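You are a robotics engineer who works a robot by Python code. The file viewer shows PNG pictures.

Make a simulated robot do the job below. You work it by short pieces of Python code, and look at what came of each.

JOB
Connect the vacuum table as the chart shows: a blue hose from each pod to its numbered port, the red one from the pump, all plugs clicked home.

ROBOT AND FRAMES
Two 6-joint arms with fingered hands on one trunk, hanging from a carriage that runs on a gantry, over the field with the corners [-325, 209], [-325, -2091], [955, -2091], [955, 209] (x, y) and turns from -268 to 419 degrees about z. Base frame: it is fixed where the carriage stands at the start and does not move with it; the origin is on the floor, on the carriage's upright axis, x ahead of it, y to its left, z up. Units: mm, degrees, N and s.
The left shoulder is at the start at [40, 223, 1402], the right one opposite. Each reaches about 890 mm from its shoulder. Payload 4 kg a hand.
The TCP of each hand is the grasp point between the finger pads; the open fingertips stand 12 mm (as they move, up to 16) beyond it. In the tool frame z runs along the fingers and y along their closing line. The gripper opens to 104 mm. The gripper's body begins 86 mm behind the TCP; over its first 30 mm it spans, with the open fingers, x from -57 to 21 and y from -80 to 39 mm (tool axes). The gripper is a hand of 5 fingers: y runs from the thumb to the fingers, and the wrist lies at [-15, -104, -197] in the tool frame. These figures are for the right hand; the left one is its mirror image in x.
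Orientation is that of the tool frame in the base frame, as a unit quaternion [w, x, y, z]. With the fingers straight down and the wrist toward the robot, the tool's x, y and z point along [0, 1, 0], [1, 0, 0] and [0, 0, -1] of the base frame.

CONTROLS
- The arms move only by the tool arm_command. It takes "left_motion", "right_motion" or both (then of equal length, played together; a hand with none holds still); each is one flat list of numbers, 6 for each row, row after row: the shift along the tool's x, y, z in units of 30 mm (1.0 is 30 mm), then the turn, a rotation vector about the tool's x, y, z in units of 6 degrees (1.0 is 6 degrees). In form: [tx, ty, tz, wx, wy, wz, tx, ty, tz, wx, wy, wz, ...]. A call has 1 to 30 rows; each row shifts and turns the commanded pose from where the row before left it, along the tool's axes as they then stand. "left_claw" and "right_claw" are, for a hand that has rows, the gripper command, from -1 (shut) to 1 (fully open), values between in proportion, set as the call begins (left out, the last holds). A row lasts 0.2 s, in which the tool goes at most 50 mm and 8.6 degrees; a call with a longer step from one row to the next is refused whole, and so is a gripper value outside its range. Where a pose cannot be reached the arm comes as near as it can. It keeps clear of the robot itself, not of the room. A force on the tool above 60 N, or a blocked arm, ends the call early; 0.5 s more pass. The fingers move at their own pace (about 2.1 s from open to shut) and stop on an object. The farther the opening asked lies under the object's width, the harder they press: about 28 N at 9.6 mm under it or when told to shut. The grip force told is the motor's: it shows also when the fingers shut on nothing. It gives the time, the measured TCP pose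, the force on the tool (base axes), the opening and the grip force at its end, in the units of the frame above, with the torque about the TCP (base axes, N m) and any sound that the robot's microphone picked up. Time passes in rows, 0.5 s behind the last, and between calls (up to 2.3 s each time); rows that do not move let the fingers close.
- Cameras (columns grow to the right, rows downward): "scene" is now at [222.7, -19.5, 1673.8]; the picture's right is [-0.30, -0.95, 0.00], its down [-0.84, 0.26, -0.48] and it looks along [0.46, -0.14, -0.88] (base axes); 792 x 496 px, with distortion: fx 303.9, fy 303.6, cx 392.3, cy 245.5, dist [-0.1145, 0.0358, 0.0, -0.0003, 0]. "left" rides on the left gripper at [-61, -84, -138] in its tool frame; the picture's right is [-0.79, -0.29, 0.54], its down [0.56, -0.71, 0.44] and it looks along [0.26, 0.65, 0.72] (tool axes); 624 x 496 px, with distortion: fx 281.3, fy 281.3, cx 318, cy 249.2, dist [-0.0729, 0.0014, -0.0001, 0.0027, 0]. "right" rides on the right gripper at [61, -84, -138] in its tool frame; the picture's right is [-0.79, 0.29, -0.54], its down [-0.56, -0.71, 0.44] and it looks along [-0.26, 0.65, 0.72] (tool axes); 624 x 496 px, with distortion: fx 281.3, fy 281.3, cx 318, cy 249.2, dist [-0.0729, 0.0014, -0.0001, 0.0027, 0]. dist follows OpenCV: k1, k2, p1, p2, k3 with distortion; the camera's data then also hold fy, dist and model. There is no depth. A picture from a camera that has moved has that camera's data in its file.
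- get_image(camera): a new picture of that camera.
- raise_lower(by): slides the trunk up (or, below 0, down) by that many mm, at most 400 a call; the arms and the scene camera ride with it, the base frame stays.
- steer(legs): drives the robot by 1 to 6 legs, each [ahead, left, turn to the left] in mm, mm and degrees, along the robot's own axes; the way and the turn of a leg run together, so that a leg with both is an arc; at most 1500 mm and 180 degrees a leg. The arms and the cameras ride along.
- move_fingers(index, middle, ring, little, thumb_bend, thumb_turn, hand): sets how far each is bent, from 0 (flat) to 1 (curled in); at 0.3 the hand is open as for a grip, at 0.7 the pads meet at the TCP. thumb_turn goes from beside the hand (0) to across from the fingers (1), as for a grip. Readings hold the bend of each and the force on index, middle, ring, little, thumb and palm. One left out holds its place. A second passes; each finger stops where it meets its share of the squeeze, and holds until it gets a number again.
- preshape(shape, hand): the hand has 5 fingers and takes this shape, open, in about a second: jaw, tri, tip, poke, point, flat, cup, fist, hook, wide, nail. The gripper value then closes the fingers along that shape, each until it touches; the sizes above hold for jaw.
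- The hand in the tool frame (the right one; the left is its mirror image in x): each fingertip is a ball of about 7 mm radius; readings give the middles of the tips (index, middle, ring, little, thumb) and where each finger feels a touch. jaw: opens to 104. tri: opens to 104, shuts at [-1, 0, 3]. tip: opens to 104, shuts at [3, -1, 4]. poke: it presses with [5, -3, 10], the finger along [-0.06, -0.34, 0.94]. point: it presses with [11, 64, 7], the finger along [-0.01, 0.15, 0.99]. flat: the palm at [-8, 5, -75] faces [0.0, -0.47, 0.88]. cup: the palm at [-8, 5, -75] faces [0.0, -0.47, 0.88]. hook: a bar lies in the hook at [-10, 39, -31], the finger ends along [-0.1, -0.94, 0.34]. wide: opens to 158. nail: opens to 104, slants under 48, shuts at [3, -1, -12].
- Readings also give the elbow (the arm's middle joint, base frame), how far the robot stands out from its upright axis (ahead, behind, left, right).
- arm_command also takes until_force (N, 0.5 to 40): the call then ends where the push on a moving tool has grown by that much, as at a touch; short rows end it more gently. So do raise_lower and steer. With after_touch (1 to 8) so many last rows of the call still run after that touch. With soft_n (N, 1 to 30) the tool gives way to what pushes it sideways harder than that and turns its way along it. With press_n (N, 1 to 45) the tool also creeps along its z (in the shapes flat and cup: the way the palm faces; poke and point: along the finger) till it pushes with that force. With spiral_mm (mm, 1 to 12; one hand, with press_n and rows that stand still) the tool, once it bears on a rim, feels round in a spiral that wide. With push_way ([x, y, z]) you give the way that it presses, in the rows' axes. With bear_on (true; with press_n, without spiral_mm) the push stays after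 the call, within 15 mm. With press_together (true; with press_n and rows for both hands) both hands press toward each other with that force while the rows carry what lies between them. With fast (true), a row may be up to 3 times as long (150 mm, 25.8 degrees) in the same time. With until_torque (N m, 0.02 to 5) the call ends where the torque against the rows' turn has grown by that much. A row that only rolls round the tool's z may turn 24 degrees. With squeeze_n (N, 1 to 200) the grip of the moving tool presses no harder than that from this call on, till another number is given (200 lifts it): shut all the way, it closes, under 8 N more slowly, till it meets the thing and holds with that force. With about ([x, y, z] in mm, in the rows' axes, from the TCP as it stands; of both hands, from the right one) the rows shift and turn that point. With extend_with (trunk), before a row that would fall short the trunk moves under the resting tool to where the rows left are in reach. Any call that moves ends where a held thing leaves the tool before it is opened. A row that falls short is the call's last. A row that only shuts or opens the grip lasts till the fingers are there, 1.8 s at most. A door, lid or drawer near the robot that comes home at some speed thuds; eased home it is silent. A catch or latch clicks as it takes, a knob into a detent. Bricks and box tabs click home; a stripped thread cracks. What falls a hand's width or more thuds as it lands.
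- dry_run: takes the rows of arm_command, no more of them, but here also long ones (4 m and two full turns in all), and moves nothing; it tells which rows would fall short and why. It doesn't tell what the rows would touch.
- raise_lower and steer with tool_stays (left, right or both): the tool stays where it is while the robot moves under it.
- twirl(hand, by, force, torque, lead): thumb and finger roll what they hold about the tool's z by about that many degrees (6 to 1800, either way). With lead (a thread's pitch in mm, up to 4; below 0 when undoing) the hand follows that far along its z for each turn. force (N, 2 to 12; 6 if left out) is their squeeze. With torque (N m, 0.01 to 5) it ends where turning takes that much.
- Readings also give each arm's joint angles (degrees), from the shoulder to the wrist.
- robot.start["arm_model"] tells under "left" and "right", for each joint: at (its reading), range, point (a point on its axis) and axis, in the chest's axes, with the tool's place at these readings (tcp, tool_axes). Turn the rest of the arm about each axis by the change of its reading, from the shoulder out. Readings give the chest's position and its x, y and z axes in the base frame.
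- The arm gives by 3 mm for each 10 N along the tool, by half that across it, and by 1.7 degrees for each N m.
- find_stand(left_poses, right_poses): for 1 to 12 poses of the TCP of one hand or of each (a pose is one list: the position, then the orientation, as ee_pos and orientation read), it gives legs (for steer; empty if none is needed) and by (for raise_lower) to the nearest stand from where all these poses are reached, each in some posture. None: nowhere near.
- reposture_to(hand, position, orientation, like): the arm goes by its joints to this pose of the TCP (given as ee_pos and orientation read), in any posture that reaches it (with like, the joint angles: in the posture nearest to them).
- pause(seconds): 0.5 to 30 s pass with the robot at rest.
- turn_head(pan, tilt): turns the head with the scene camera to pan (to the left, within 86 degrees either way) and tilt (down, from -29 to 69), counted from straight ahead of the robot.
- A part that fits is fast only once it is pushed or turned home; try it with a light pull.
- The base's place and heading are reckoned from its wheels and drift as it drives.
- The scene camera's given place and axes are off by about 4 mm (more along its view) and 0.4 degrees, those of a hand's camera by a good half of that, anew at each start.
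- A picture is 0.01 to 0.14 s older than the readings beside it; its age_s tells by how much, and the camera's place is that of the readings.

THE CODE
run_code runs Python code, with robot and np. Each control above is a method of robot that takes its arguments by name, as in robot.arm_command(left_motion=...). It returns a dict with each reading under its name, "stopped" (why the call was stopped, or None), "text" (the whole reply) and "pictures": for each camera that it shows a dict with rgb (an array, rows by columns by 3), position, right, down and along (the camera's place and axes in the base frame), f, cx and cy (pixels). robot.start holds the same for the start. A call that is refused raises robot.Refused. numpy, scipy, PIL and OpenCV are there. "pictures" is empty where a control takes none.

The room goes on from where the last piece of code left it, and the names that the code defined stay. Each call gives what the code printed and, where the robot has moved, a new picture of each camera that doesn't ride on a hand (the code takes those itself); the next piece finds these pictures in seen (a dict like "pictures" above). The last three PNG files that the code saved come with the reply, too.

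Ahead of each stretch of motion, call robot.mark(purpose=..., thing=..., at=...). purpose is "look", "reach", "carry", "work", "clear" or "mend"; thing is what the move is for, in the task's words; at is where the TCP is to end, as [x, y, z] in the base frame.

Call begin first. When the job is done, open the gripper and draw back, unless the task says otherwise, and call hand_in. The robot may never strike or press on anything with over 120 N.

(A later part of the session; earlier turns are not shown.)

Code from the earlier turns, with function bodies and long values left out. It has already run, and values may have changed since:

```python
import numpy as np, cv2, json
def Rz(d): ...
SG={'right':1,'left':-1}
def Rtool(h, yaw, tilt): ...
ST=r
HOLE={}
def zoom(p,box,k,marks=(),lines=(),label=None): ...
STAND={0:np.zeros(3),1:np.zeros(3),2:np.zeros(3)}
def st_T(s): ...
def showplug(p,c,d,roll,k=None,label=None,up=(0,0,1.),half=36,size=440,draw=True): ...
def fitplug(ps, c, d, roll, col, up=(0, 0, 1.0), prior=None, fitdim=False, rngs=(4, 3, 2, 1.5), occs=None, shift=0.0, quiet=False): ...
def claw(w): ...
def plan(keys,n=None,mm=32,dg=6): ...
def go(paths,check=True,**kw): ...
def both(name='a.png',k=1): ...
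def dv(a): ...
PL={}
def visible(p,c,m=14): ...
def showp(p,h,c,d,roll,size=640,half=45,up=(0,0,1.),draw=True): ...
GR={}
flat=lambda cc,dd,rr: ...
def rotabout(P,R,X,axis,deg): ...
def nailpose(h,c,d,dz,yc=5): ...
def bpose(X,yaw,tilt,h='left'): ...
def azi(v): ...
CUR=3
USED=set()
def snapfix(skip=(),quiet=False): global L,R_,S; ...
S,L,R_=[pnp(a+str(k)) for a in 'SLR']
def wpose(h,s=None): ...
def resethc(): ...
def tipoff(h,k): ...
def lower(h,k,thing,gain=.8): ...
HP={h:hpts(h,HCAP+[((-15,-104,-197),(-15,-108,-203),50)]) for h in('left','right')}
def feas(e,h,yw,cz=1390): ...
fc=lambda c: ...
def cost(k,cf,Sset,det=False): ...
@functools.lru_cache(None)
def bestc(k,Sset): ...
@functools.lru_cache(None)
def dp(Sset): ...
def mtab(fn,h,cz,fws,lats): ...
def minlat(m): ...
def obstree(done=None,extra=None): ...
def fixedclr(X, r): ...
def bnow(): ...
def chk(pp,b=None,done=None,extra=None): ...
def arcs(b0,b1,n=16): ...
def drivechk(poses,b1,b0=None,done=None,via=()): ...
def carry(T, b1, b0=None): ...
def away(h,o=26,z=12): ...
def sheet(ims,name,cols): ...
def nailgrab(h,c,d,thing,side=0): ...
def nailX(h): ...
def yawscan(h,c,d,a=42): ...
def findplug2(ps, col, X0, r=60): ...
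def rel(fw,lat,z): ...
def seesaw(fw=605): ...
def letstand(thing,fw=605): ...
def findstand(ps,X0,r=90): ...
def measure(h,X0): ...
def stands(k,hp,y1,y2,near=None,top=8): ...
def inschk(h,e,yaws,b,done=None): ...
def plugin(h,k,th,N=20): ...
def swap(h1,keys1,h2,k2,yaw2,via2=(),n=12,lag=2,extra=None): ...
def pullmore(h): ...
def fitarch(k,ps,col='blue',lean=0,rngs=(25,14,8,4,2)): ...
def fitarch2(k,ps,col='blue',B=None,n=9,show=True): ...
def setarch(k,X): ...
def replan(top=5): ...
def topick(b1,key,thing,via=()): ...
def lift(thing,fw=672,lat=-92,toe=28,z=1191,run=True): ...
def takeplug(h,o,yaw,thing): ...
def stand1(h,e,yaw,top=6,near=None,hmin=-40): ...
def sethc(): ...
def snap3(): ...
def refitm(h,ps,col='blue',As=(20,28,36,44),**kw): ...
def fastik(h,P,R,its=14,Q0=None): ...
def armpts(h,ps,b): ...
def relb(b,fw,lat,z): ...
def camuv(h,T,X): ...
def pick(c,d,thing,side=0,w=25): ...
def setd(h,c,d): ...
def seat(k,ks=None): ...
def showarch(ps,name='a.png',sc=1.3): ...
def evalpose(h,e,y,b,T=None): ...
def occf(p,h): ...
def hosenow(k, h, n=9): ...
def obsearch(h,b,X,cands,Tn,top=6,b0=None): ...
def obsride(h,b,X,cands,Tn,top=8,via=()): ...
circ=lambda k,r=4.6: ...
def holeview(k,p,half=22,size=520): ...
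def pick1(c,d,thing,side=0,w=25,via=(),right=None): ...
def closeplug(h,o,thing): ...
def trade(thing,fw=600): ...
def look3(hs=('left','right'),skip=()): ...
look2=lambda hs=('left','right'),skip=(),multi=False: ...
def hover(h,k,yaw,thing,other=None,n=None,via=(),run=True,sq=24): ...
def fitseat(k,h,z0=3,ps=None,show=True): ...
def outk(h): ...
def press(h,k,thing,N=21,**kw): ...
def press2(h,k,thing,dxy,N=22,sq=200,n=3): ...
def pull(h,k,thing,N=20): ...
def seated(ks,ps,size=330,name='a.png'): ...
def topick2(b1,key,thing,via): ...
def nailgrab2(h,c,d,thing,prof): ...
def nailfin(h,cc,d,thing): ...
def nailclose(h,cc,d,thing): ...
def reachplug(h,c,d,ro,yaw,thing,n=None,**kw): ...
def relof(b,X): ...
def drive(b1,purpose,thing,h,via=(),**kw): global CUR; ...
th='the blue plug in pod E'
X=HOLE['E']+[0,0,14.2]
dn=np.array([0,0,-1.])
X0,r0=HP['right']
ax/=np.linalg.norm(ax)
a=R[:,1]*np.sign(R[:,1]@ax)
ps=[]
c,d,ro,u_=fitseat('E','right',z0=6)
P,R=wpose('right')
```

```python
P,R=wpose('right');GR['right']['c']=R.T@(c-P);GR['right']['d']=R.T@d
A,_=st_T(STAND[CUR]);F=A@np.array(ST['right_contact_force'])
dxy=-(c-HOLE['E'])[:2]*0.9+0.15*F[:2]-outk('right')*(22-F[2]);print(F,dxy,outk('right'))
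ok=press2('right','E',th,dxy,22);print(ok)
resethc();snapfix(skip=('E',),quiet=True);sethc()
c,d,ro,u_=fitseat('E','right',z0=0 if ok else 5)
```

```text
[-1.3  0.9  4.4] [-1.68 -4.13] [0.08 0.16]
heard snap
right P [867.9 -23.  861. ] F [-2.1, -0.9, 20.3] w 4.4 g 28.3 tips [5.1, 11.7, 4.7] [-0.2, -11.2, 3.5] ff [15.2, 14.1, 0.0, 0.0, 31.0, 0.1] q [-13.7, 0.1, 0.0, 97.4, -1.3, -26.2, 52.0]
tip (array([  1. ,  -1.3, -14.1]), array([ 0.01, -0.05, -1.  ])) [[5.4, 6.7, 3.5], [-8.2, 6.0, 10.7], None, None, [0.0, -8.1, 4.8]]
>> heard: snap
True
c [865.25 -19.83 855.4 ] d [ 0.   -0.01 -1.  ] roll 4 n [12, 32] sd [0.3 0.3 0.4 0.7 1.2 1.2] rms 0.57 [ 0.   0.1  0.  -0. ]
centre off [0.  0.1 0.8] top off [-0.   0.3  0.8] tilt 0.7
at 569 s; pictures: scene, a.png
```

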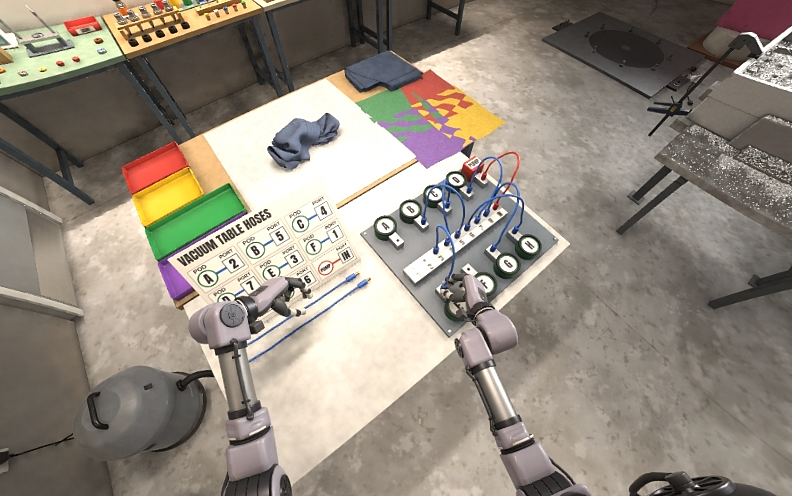

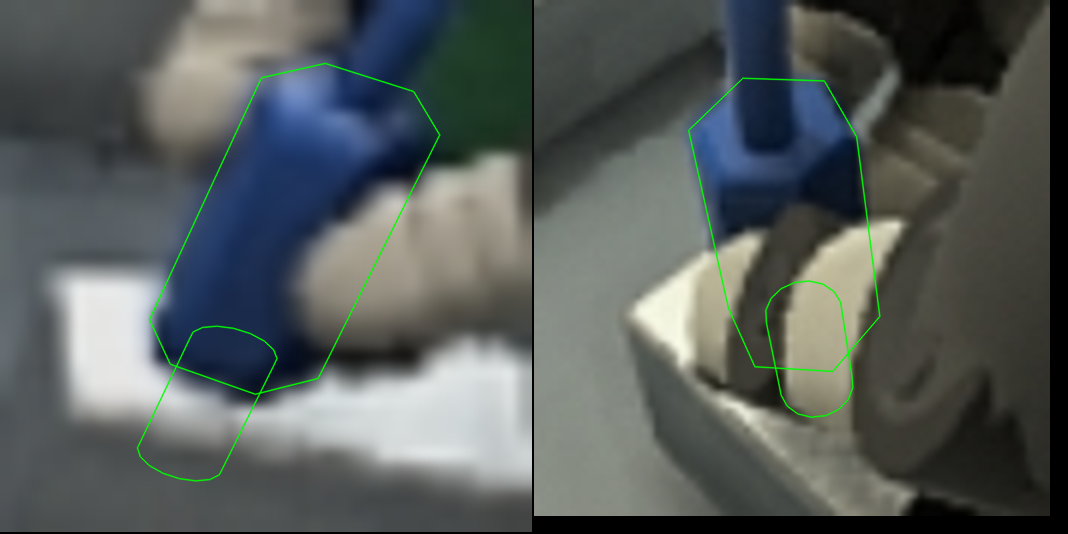

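```python
print('pull',pull('right','E',th));USED.add('E')
resethc();snapfix(quiet=True);sethc()
c,d,ro,u_=fitseat('E','right',z0=0,show=False)
X=fitarch2('E',[L,R_,S]);setarch('E',X);replan()
```

```text
right err [ -1.   -3.2 -11.9] 1.2 deg
>> right joints allow a turn about the tool's z of: [130.0, -200.0]
right P [867.9 -21.8 862. ] F [2.1, -0.9, -2.6] w 3.7 g 21.8 tips [5.1, 11.7, 4.7] [-0.2, -11.2, 3.5] ff [12.9, 11.5, 0.0, 0.0, 21.6, 0.0] q [-13.3, -0.1, 0.0, 98.2, -1.7, -28.5, 52.0]
tip (array([  0.9,  -0.9, -13.2]), array([ 0.01, -0.07, -1.  ]))
pull -2.6
c [865.07 -19.7  855.08] d [ 0.01 -0.01 -1.  ] roll 2 n [12, 29] sd [0.3 0.3 0.4 0.8 1.2 1.4] rms 0.39 [-0.   0.1  0.  -0.1]
centre off [-0.2  0.2  0.5] top off [-0.3  0.4  0.5] tilt 0.8
E lean -5 toward 148 score 3.6
[39, 41, 17]
[[865.0, -20.0, 869.0], [870.0, -20.0, 918.0], [881.0, -12.0, 965.0], [891.0, 8.0, 1007.0], [905.0, 47.0, 1026.0], [918.0, 86.0, 1004.0], [930.0, 102.0, 961.0], [936.0, 100.0, 914.0], [930.0, 84.0, 869.0]] 385.71428826299547
2.6 ('A', 'F') {'A': np.float64(2.6), 'F': np.float64(11.6)}
A 2
    (2.6, 'left', 45, -45, False, -10, 'clr', 77, 18, 'own', 12, 13, False)
    (2.6, 'left', 60, -45, False, -3, 'clr', 79, 18, 'own', 11, 13, False)
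    (2.6, 'left', 75, -45, False, 4, 'clr', 82, 18, 'own', 10, 13, False)
    (2.6, 'left', 90, -45, False, 11, 'clr', 59, 18, 'own', 10, 13, False)
    (2.8, 'left', -45, -45, False, -55, 'clr', 32, 18, 'own', 14, 13, False)
F 1
    (0.1, 'right', 45, 75, True, 8, 'clr', 32, 23, 'own', 19, 22, False)
    (0.2, 'right', 45, 60, True, 1, 'clr', 32, 20, 'own', 19, 21, False)
at 570 s; pictures: scene
```

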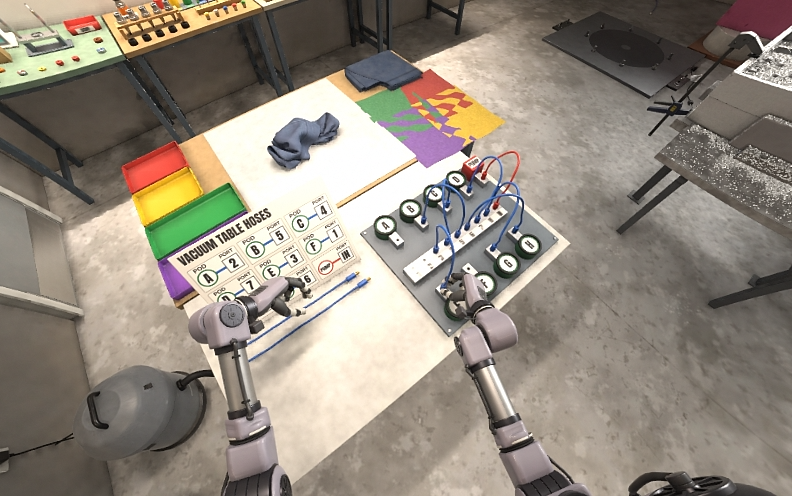

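```python
showarch([L,R_])
```

```text
at 570 s; pictures: a.png
```

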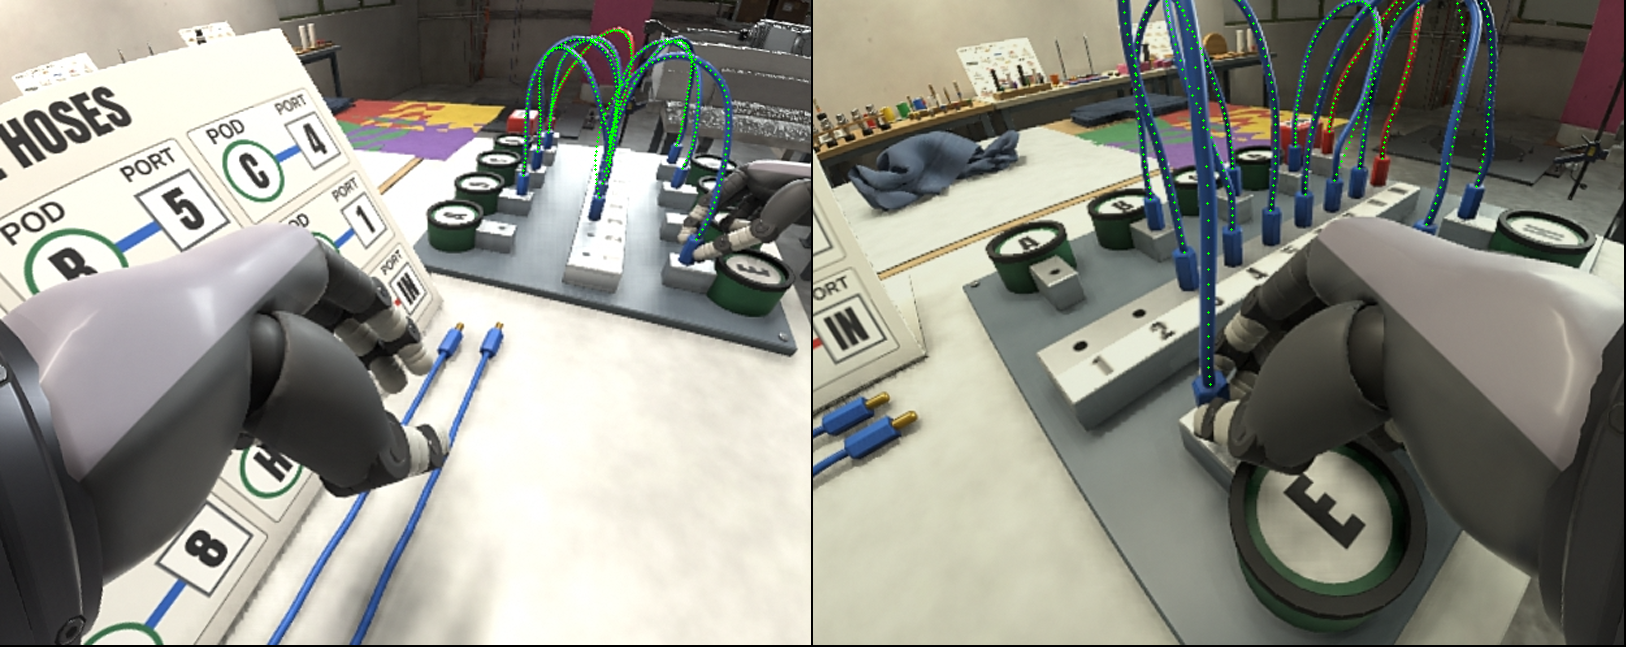

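```python
print({k:v for k,v in PL.items() if k[:2] in('b1','b2')});print(bnow())
```

```text
{'b1F': [array([683.97, 187.85, 807.1 ]), array([ 1.  , -0.03,  0.  ]), 0.0, 'blue'], 'b2F': [array([700.15, 149.78, 807.1 ]), array([1., 0., 0.]), 0.0, 'blue'], 'b1N': [array([277.04, 202.19, 807.1 ]), array([-1.  ,  0.03,  0.  ]), 0.0, 'blue'], 'b2N': [array([292.95, 154.85, 807.1 ]), array([-1.,  0.,  0.]), 0.0, 'blue']}
(461.9, -374.9, 68.99868755540572, 1389.1)
at 570 s; pictures: none, as the robot has not moved
```

```python
b1=(535.,-481.,90.,bnow()[3]);c,d=PL['b2N'][:2]
P,R=wpose('right');o_=dv(azi(R[:,1])-SG['right']*90);print(o_)
kR=[away('right',22,24),(P+o_*62+[-12,0,52],Rz(4)@R)]
TL=nailpose('left',c+[40,-8,0],d,112);kL=[carry(TL,b1)];print(wpose('left')[0],kL[0][0],azi(wpose('left')[1][:,1]),azi(kL[0][1][:,1]))
pp=plan({'right':kR,'left':kL});print(len(pp['left']));chk(pp)
drivechk({'left':kL[0],'right':kR[-1]},b1)
```

```text
[ 0.5  -0.87  0.  ]
[532.74 148.29 935.21] [494.78 285.91 907.5 ] 41.77900288585038 73.99868755540574
8
right marg [11, 12, 13, 15, 17, 19, 21, 22] J4min 99 J6 -34 -29
   hoses [-5, 0, 6, 11, 18, 26, 32, 36] 
   fixed [11, 12, 17, 23, 30, 36, 42, 45]
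left marg [12, 10, 9, 7, 5, 5, 4, 4] J4min 71 J6 -78 -59
   hoses [359, 370, 386, 402, 392, 383, 377, 373] 
   fixed [72, 62, 48, 33, 14, -3, -9, -9]
   hands [336, 336, 336, 336, 335, 332, 331, 330]
drive x max 535 y max -374
left drive hoses [373, 382, 390, 399, 406, 414, 422, 429, 436, 443, 450, 457, 464, 470] 
   fixed [-9, -9, -8, -3, 4, 13, 22, 32, 42, 52, 62, 73, 84, 95]
right drive hoses [36, 32, 28, 24, 21, 18, 15, 13, 12, 12, 12, 11, 10, 8] 
   fixed [45, 45, 45, 45, 45, 45, 45, 45, 45, 45, 45, 45, 46, 46]
at 570 s; pictures: none, as the robot has not moved
```

```python
kR=[away('right',22,24),(P+o_*60+[-14,0,52],Rz(5)@R),(P+o_*62+[-62,-18,62],Rz(18)@R)]
TL=nailpose('left',c+[62,-62,0],d,118);kL=[carry(TL,b1)];print(wpose('left')[0],kL[0][0],azi(wpose('left')[1][:,1]),azi(kL[0][1][:,1]))
pp=plan({'right':kR,'left':kL});print(len(pp['left']));chk(pp)
drivechk({'left':kL[0],'right':kR[-1]},b1)
print(camuv('left',TL,c))
```

```text
[532.74 148.29 935.21] [495.96 227.62 913.5 ] 41.77900288585038 73.99868755540574
8
right marg [12, 13, 16, 21, 25, 26, 26, 25] J4min 100 J6 -38 -30
   hoses [-4, 6, 14, 29, 38, 44, 48, 52] 
   fixed [11, 17, 27, 41, 48, 53, 54, 55]
left marg [12, 10, 7, 4, 1, -1, -2, -3] J4min 85 J6 -78 -64
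   hoses [357, 365, 376, 388, 381, 369, 360, 354] 
   fixed [76, 72, 66, 60, 50, 40, 32, 27]
   hands [336, 336, 336, 334, 330, 327, 317, 303]
drive x max 535 y max -374
left drive hoses [354, 362, 369, 377, 384, 391, 398, 405, 411, 418, 425, 431, 437, 443] 
   fixed [27, 34, 42, 50, 58, 66, 75, 85, 94, 104, 114, 124, 135, 146]
right drive hoses [52, 52, 51, 51, 49, 48, 47, 47, 47, 48, 49, 50, 53, 55] 
   fixed [55, 55, 55, 55, 55, 55, 55, 56, 56, 58, 59, 61, 63, 65]
(317, 308, 'dist', 308)
at 570 s; pictures: none, as the robot has not moved
```

```python
Pl,Rl=wpose('left')
best=None
for yw in(55,62,68):
  for tl in(0,10,20):
    T=(np.array([503,215,915.]),Rtool('left',yw,tl));o,mg,Q=armpts('left',[T],bnow());Tb=carry(T,bnow(),b1)
    print(yw,tl,mg.round(0),Q.round(0),int(fixedclr(o[0][0]@Rz(bnow()[2]).T+[bnow()[0],bnow()[1],bnow()[3]],o[0][1])),camuv('left',Tb,c))
print(Rl.round(2))
```

```text
55 0 [-0.] [[ 15. -11.  89.  -2. -69. -14.]] 39 (298, 334, 'dist', 316)
55 10 [5.] [[ 16.  -6.  89.  12. -72. -11.]] 35 (277, 338, 'dist', 312)
55 20 [11.] [[ 17.  -0.  88.  25. -72.  -8.]] 27 (254, 341, 'dist', 307)
62 0 [-2.] [[ 15. -13.  89.  -8. -67.  -7.]] 39 (301, 323, 'dist', 317)
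62 10 [3.] [[ 15.  -8.  90.   5. -69.  -4.]] 36 (280, 327, 'dist', 314)
62 20 [9.] [[ 15.  -2.  90.  19. -70.  -1.]] 32 (259, 330, 'dist', 309)
68 0 [-4.] [[ 15. -14.  88. -14. -66.  -1.]] 39 (304, 314, 'dist', 318)
68 10 [1.] [[ 14.  -9.  90.  -0. -68.   2.]] 36 (284, 318, 'dist', 315)
68 20 [7.] [[ 14.  -4.  91.  14. -68.   4.]] 32 (264, 321, 'dist', 311)
[[-0.53  0.74  0.41]
 [ 0.66  0.66 -0.35]
 [-0.53  0.08 -0.84]]
at 570 s; pictures: none, as the robot has not moved
```

```python
kL=[(np.array([503,205,915.]),Rtool('left',62,14))]
a=plan({'right':kR,'left':kL},n=9);pp={h:[wpose(h)]*2+a[h] for h in a};chk(pp);drivechk({'left':kL[0],'right':kR[-1]},b1)
robot.mark(purpose='clear',thing=th,at=kR[-1][0].round(0).tolist())
r=go(pp,right_claw=claw(24))
resethc();snapfix(quiet=True);sethc();seated('E3',[L,R_,S]);both('b.png',1.2)
```

```text
right marg [11, 11, 12, 13, 15, 19, 22, 25, 26, 26, 25] J4min 98 J6 -38 -28
   hoses [-6, -6, -5, 5, 11, 22, 34, 40, 45, 48, 52] 
   fixed [9, 9, 11, 15, 23, 35, 45, 50, 53, 55, 55]
left marg [13, 13, 12, 11, 11, 9, 8, 7, 6, 5, 5] J4min 92 J6 -79 -70
   hoses [352, 352, 355, 360, 367, 374, 382, 390, 397, 398, 396] 
   fixed [79, 79, 77, 74, 70, 65, 59, 55, 50, 46, 43]
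   hands [336, 336, 336, 336, 336, 336, 336, 336, 336, 335, 335]
drive x max 535 y max -374
left drive hoses [396, 403, 410, 417, 424, 431, 438, 445, 451, 458, 464, 470, 476, 482] 
   fixed [43, 50, 57, 65, 73, 82, 90, 99, 108, 118, 128, 138, 148, 159]
right drive hoses [52, 52, 51, 51, 49, 48, 47, 47, 47, 48, 49, 50, 53, 55] 
   fixed [55, 55, 55, 55, 55, 55, 55, 56, 56, 58, 59, 61, 63, 65]
right err [-0.8  0.4  1.6] 0.2 deg
left err [0.8 0.3 0.1] 0.3 deg
>> left joints allow a turn about the tool's z of: [110.0, -10.0]
>> right joints allow a turn about the tool's z of: [100.0, -170.0]
right P [835.  -93.8 925.5] F [-0.4, 0.1, -0.7] w 25.9 g 0.0 tips [6.5, 19.3, 4.2] [-0.1, -19.9, 2.3] ff [0.0, 0.0, 0.1, 0.0, 0.0, 0.1] q [-26.4, 14.6, 0.0, 120.9, 26.1, -38.1, 34.3]
left P [503.8 205.3 915.1] F [-0.3, 0.1, -0.2] w 26.4 g 0.1 tips [-6.9, 19.4, 4.2] [0.6, -19.9, 2.0] ff [0.0, 0.0, 0.1, 0.1, 0.0, 0.0] q [13.6, -6.2, 0.0, 92.3, 10.2, -70.3, -3.0]
at 573 s; pictures: scene, a.png, b.png
```

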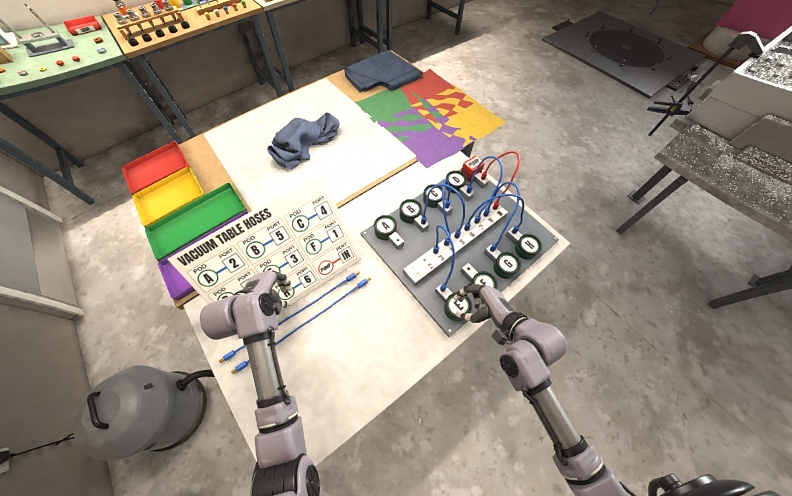

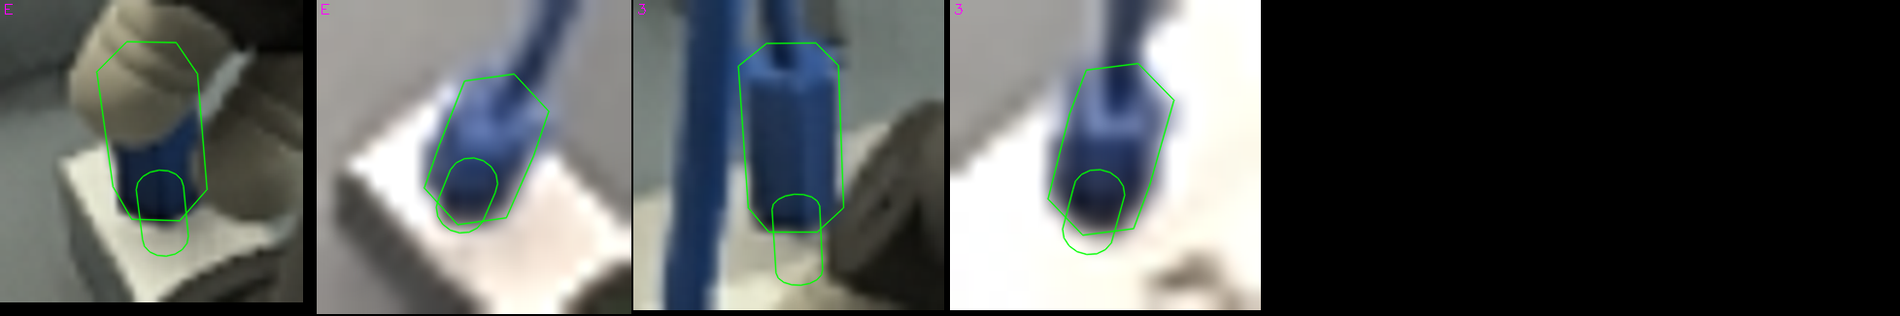

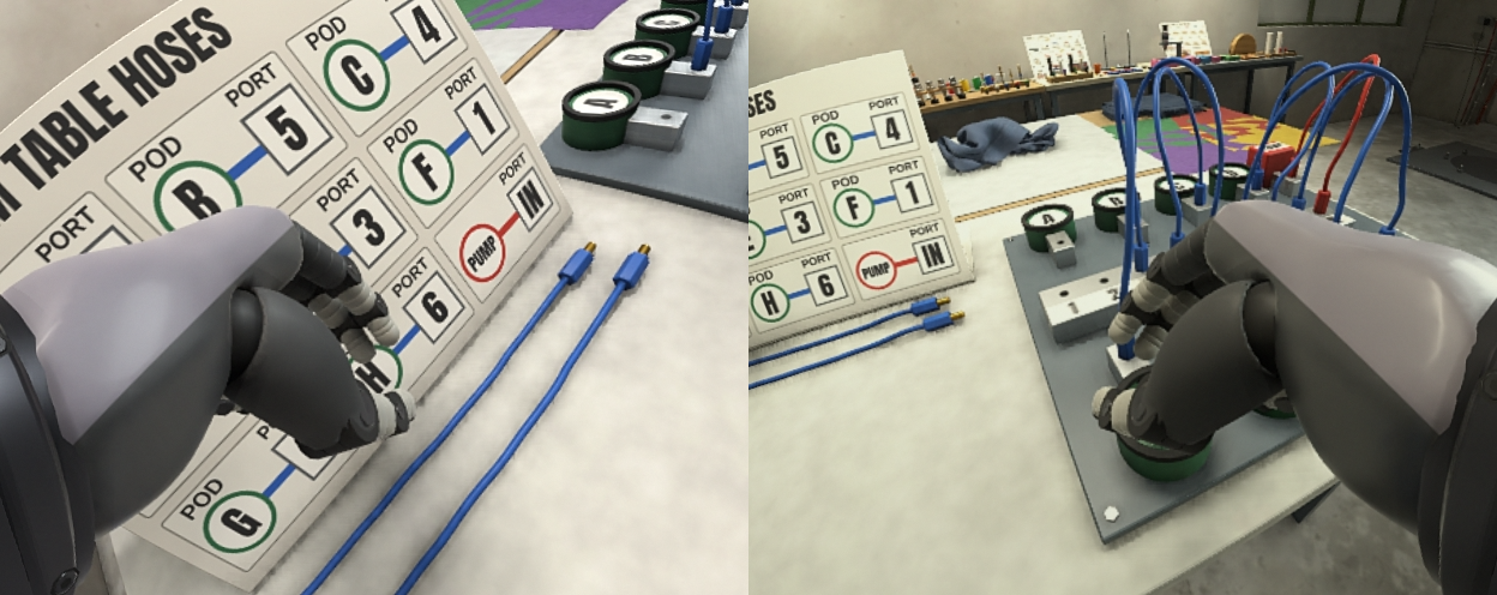

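```python
ims=[]
for key in('b2N','b1N'):
    cc,dd,ro=fitplug([S],PL[key][0],PL[key][1],0,'blue',prior=flat,rngs=(4,3,2,1.5),shift=1.0);print(key,PL[key][0],cc,dd);ims.append(showplug(S,cc,dd,ro,size=500,half=45))
sheet(ims,'a.png',2)
```

```text
c [292.21 154.85 807.13] d [-1.    0.01  0.  ] roll -2 n [28] sd [2.6 2.9 0.7 1.3 0.6 2.7] rms 0.45 [-0.  -0.1]
b2N [292.95 154.85 807.1 ] [292.21 154.85 807.13] [-1.    0.01  0.  ]
c [276.53 201.92 807.12] d [-1.    0.03  0.  ] roll -2 n [28] sd [2.6 3.  0.7 1.2 0.6 2.6] rms 0.38 [-0.  -0.1]
b1N [277.04 202.19 807.1 ] [276.53 201.92 807.12] [-1.    0.03  0.  ]
at 573 s; pictures: a.png
```

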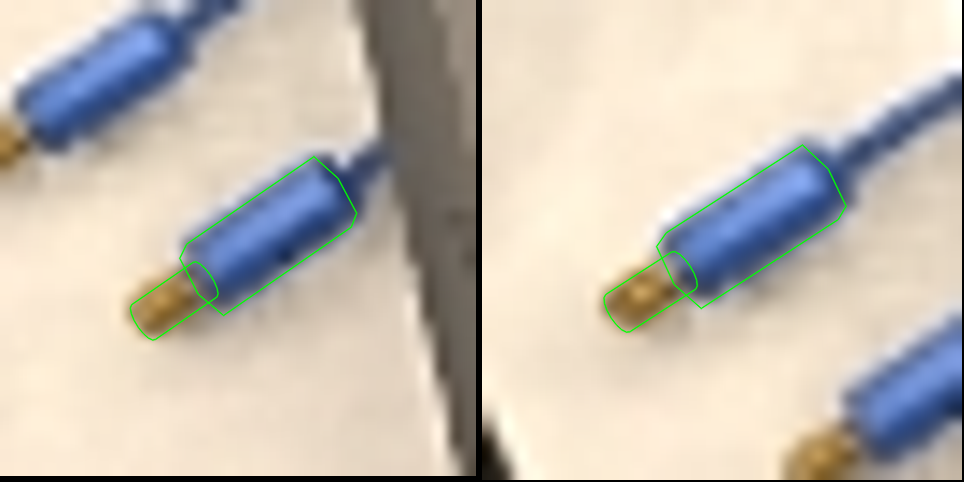

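```python
TH='the blue hose for pod A and port 2'
c,d,ro=topick2(b1,'b2N',TH,())
```

```text
[ 536.4 -479.4   90.  1390.5]
None
S197 n [ 0.08  0.12  0.15 -0.04  0.01 -0.  ] {'1': 0.1, '2': 0.0, 'A': 0.0, 'F': 0.1}
L197 no holes
R197 n [ 0.46 -0.18 -0.1   0.04  0.08  0.01] {'A': 0.0}
c [292.41 154.92 807.06] d [-1.    0.04 -0.  ] roll -0 n [0, 35, 0] sd [3.4 2.7 0.7 0.9 0.5 2.5] rms 0.39 [0.  0.  0.1 0.1 0.  0. ]
[array([292.95, 154.85, 807.1 ]), array([-1.,  0.,  0.]), 0.0, 'blue']
at 577 s; pictures: scene, a.png, b.png
```

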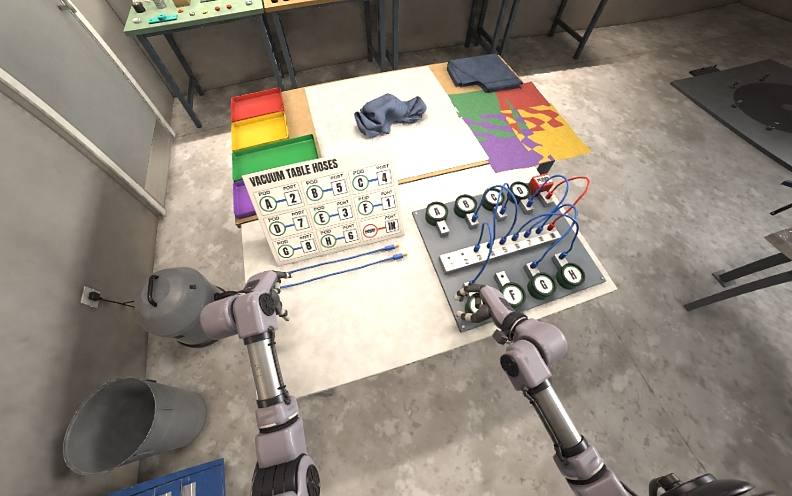

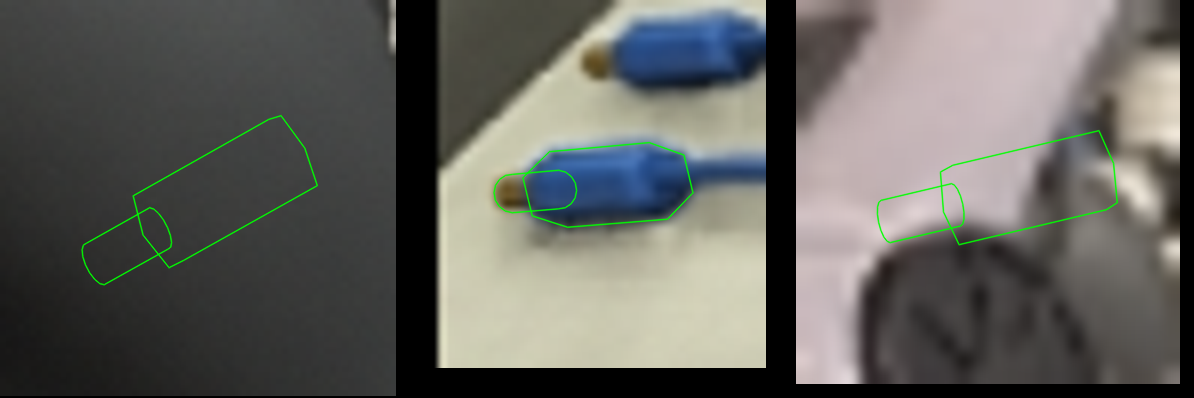

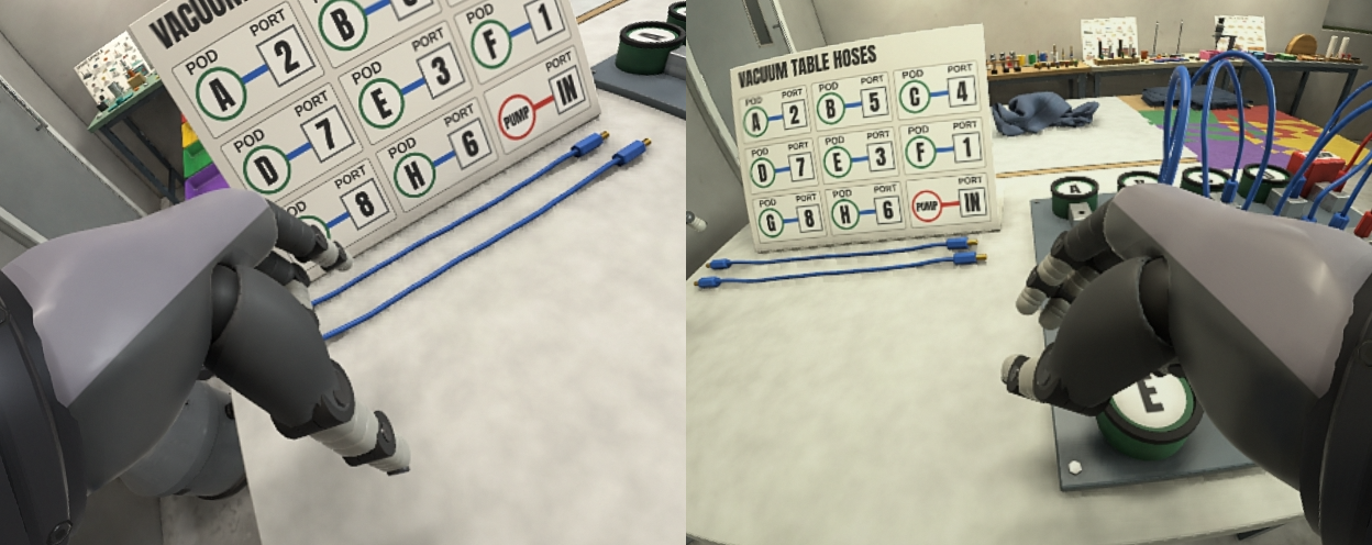

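```python
d=np.array([-1,0.02,0.]);side=-4.5
o=pick1(c,d,TH,side,w=24,via=[nailpose('left',c+[18,-4,0],d,72)],right=[bpose(rel(510,125,915),96,38,'right')])
c2,d2,ro=o
```

```text
left marg [5, 6, 7, 8, 9, 11, 12] J4min 49 J6 -68 -41
   hoses [482, 486, 488, 487, 490, 494, 495] 
   fixed [145, 122, 99, 79, 69, 61, 56]
right marg [24, 22, 19, 16, 13, 11, 10] J4min 98 J6 -68 -41
   hoses [51, 38, 38, 57, 73, 72, 68] 
   fixed [67, 67, 77, 97, 119, 140, 147]
   hands [335, 336, 329, 314, 297, 280, 270]
left err [-1.5  1.2 -1.2] 0.3 deg
right err [-0.8  1.3 -0.2] 0.2 deg
>> left joints allow a turn about the tool's z of: [50.0, -50.0]
>> right joints allow a turn about the tool's z of: [30.0, -110.0]
left P [286.8 155.7 816.3] F [0.2, -0.4, 0.1] w 25.0 g 0.0 tips [-6.6, 16.8, -12.8] [-0.7, -20.4, -13.3] ff [0.0, 0.0, 0.0, 0.0, 0.0, 0.1] q [29.1, -2.6, 0.0, 48.5, -7.2, -41.0, 8.2]
right P [661.9  32.7 919. ] F [0.4, -0.8, -0.3] w 25.9 g 0.0 tips [6.5, 19.3, 4.2] [-0.1, -19.9, 2.3] ff [0.1, 0.0, 0.0, 0.0, 0.0, 0.1] q [5.8, -0.8, 0.0, 99.0, 35.7, -68.4, 4.6]
c [294.09 155.07 807.2 ] d [-1.    0.03  0.  ] roll -3 n [50] sd [0.2 0.4 0.7 0.5 0.6 0.9] rms 0.53 
tips rel plug [array([-1.5, 20.1, 21.6]), array([ -5. , -17.4,  22.2])]
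at 579 s; pictures: scene, a.png
```

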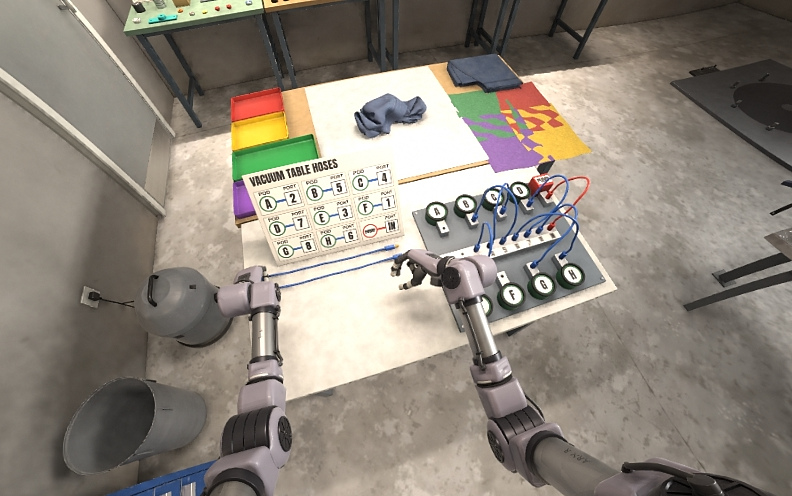

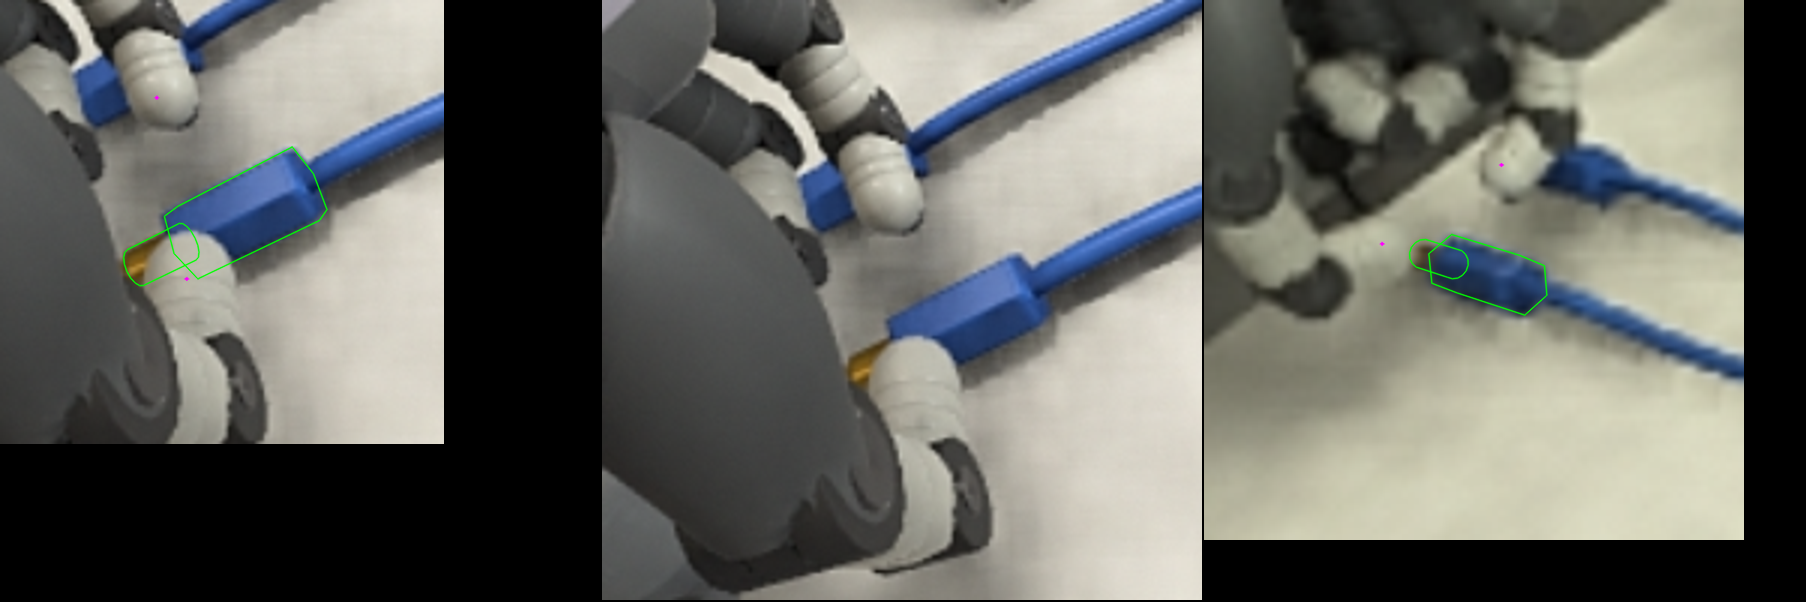

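```python
ok=nailgrab('left',c2,d2,TH,side);print(ok)
snap3();sheet([zoom(L,(215,205,415,405),3),showp(R_,'left',c2,d2,ro,size=560,half=60,draw=False)],'a.png',2)
```

```text
left err [ 0.8 -1.5  1.2] 0.5 deg
>> left joints allow a turn about the tool's z of: [40.0, -50.0]
left P [290.7 150.  800.7] F [0.4, 0.1, 0.2] w 24.3 g 0.1 tips [-8.3, 18.3, -12.4] [-1.9, -20.4, -12.9] ff [0.1, 0.1, 0.0, 0.0, 0.0, 0.0] q [28.7, -3.0, 0.0, 46.0, -8.3, -38.1, 9.2]
left P [291.5 151.1 797.5] F [-0.1, -0.4, 0.4] w 24.3 g 0.1 tips [-8.3, 18.3, -12.4] [-1.9, -20.4, -12.9] ff [0.1, 0.0, 0.0, 0.1, 0.1, 0.0] q [29.0, -3.0, 0.0, 44.8, -8.5, -37.2, 9.4]
None
left P [292.6 151.6 795.3] F [0.7, -0.2, 3.2] w 13.1 g 5.2 tips [-6.4, 10.8, -11.6] [-1.7, -15.1, -13.3] ff [4.4, 0.1, 0.0, 0.0, 4.3, 0.0] q [29.0, -3.0, 0.0, 44.5, -8.5, -37.0, 9.5]
[[-6.7, 6.5, -10.9], None, None, None, [-1.9, -10.4, -10.7]] 583.1
True
at 583 s; pictures: scene, a.png
```

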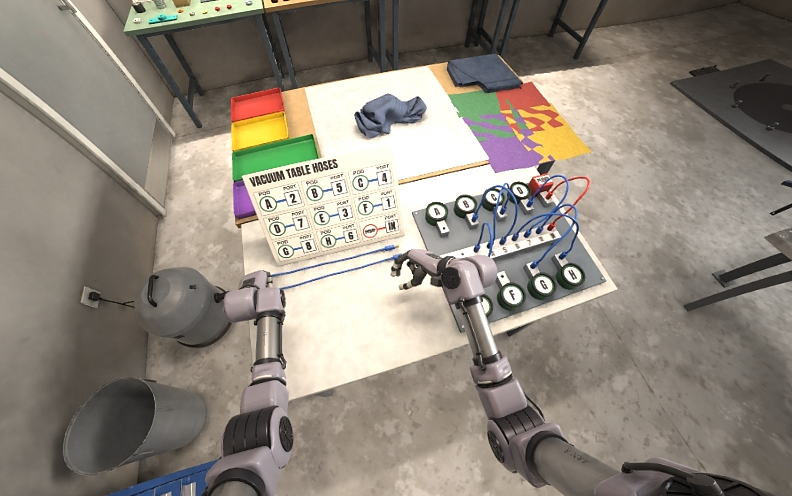

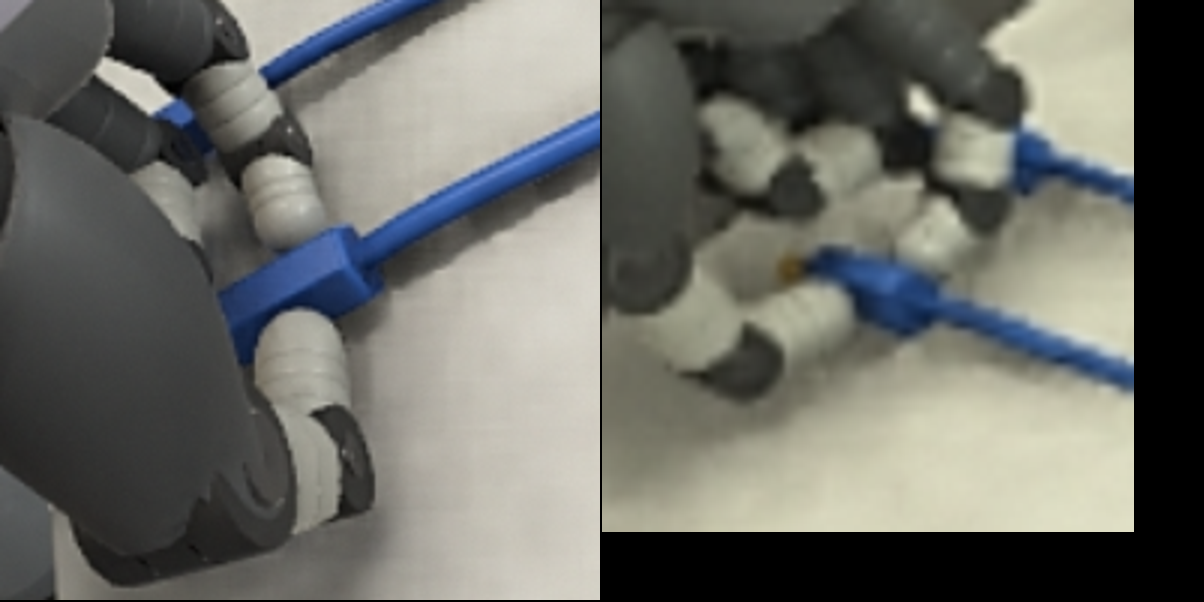

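```python
lift(TH,fw=672,run=False);lift(TH,fw=655,run=False)
```

```text
left marg [12, 11, 11, 10, 10, 9, 9, 9, 8, 8, 8, 8, 8, 7, 7, 7, 6, 6, 6, 5, 5, 5, 4, 4, 4, 3] J4min 47 J6 -93 -38
   hoses [491, 492, 493, 493, 493, 491, 490, 491, 493, 492, 490, 487, 484, 481, 478, 474, 470, 467, 465, 463, 461, 460, 459, 458, 458, 457] 
   fixed [53, 57, 60, 64, 67, 71, 75, 81, 86, 91, 98, 104, 111, 118, 125, 132, 139, 145, 151, 157, 163, 169, 174, 179, 184, 188]
right marg [10, 10, 10, 10, 10, 10, 10, 10, 10, 10, 10, 10, 10, 10, 10, 10, 10, 9, 9, 8, 8, 8, 8, 8, 9, 9] J4min 65 J6 -68 -61
   hoses [69, 69, 69, 69, 69, 69, 69, 69, 69, 69, 69, 69, 69, 69, 69, 69, 66, 63, 60, 58, 57, 59, 62, 66, 70, 73] 
   fixed [146, 146, 146, 146, 146, 146, 146, 146, 146, 146, 146, 146, 146, 146, 146, 146, 149, 152, 156, 158, 146, 134, 123, 113, 106, 101]
   hands [267, 267, 268, 268, 267, 267, 267, 271, 275, 279, 274, 270, 266, 263, 258, 254, 250, 246, 244, 243, 236, 229, 223, 217, 213, 210]
left marg [12, 11, 11, 10, 10, 9, 9, 8, 8, 8, 7, 7, 7, 6, 6, 5, 5, 4, 4, 4, 3, 3, 3, 2, 2, 2] J4min 47 J6 -95 -38
   hoses [491, 492, 493, 493, 492, 491, 489, 490, 492, 492, 489, 487, 484, 481, 476, 472, 468, 465, 462, 459, 457, 456, 454, 453, 453, 452] 
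   fixed [53, 57, 60, 64, 68, 72, 78, 84, 91, 97, 104, 112, 120, 128, 136, 143, 151, 158, 165, 171, 177, 183, 188, 193, 197, 201]
right marg [10, 10, 10, 10, 10, 10, 10, 10, 10, 10, 10, 10, 10, 10, 10, 10, 10, 9, 9, 8, 8, 7, 7, 7, 7, 7] J4min 71 J6 -68 -62
   hoses [69, 69, 69, 69, 69, 69, 69, 69, 69, 69, 69, 69, 69, 69, 69, 69, 67, 65, 63, 61, 60, 61, 63, 65, 67, 69] 
   fixed [146, 146, 146, 146, 146, 146, 146, 146, 146, 146, 146, 146, 146, 146, 146, 146, 148, 150, 153, 156, 155, 145, 136, 127, 120, 116]
   hands [266, 267, 268, 268, 267, 266, 267, 270, 275, 279, 275, 270, 266, 262, 257, 252, 247, 242, 238, 233, 225, 217, 210, 205, 201, 198]
at 583 s; pictures: none, as the robot has not moved
```

```python
o=lift(TH,fw=665)
```

```text
left marg [12, 11, 11, 10, 10, 9, 9, 8, 8, 8, 8, 8, 7, 7, 7, 6, 6, 5, 5, 5, 4, 4, 4, 3, 3, 3] J4min 47 J6 -94 -38
   hoses [491, 492, 493, 493, 492, 491, 489, 491, 492, 492, 489, 487, 484, 481, 477, 473, 470, 466, 464, 461, 460, 458, 457, 456, 456, 455] 
   fixed [53, 57, 60, 64, 67, 71, 76, 82, 88, 94, 100, 108, 115, 122, 130, 137, 144, 150, 157, 163, 169, 174, 180, 185, 189, 193]
right marg [10, 10, 10, 10, 10, 10, 10, 10, 10, 10, 10, 10, 10, 10, 10, 10, 10, 9, 9, 8, 8, 8, 8, 8, 8, 8] J4min 67 J6 -68 -62
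   hoses [69, 69, 69, 69, 69, 69, 69, 69, 69, 69, 69, 69, 69, 69, 69, 69, 67, 64, 62, 59, 58, 59, 62, 65, 69, 71] 
   fixed [146, 146, 146, 146, 146, 146, 146, 146, 146, 146, 146, 146, 146, 146, 146, 146, 149, 151, 155, 158, 149, 139, 128, 119, 112, 107]
   hands [266, 267, 268, 268, 267, 267, 267, 271, 275, 279, 275, 270, 266, 262, 258, 253, 249, 245, 242, 239, 232, 224, 218, 212, 208, 205]
left err [-0.1 -2.1 -0.2] 0.5 deg
right err [ 1.4 -0.8  0.6] 0.3 deg
>> left joints allow a turn about the tool's z of: [70.0, -10.0]
>> right joints allow a turn about the tool's z of: [40.0, -40.0]
left P [ 440.8  187.2 1178.2] F [0.4, -0.3, -0.9] w 9.1 g 11.2 tips [-7.2, 10.0, -12.4] [-0.2, -13.9, -13.2] ff [10.5, 0.1, 0.0, 0.1, 11.1, 0.1] q [50.3, -19.6, 0.0, 79.4, -6.7, -93.9, -21.2]
right P [607.1 101.  876.7] F [0.5, -0.1, 0.1] w 34.8 g 0.1 tips [8.4, 23.9, 4.0] [0.0, -25.2, 2.8] ff [0.0, 0.0, 0.0, 0.0, 0.0, 0.0] q [23.2, -4.3, 0.0, 67.9, 41.7, -62.4, -9.8]
[[-6.1, 4.7, -7.0], None, None, None, [-1.5, -8.9, -8.5]]
[562.72 106.4  832.  ] 0.8081418368399378
  roll0 0 -> -24 [563.2 106.2 830.6] [ 0.07 -0.02 -1.  ] 67.9
  roll0 20 -> 36 [563.1 106.3 830.3] [ 0.07 -0.02 -1.  ] 67.1
  roll0 40 -> 36 [563.2 106.2 830.4] [ 0.07 -0.02 -1.  ] 67.8
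tip [565.3  105.72 802.86] lean 4.370194743104789
flats [24, -36, -96, -156, 144, 84]
[(90, -2, 63, 819), (96, 0, 60, 819), (102, 3, 56, 819), (108, 6, 50, 819), (114, 9, 42, 819), (120, 13, 26, 819)]
at 589 s; pictures: scene, b.png, a.png
```

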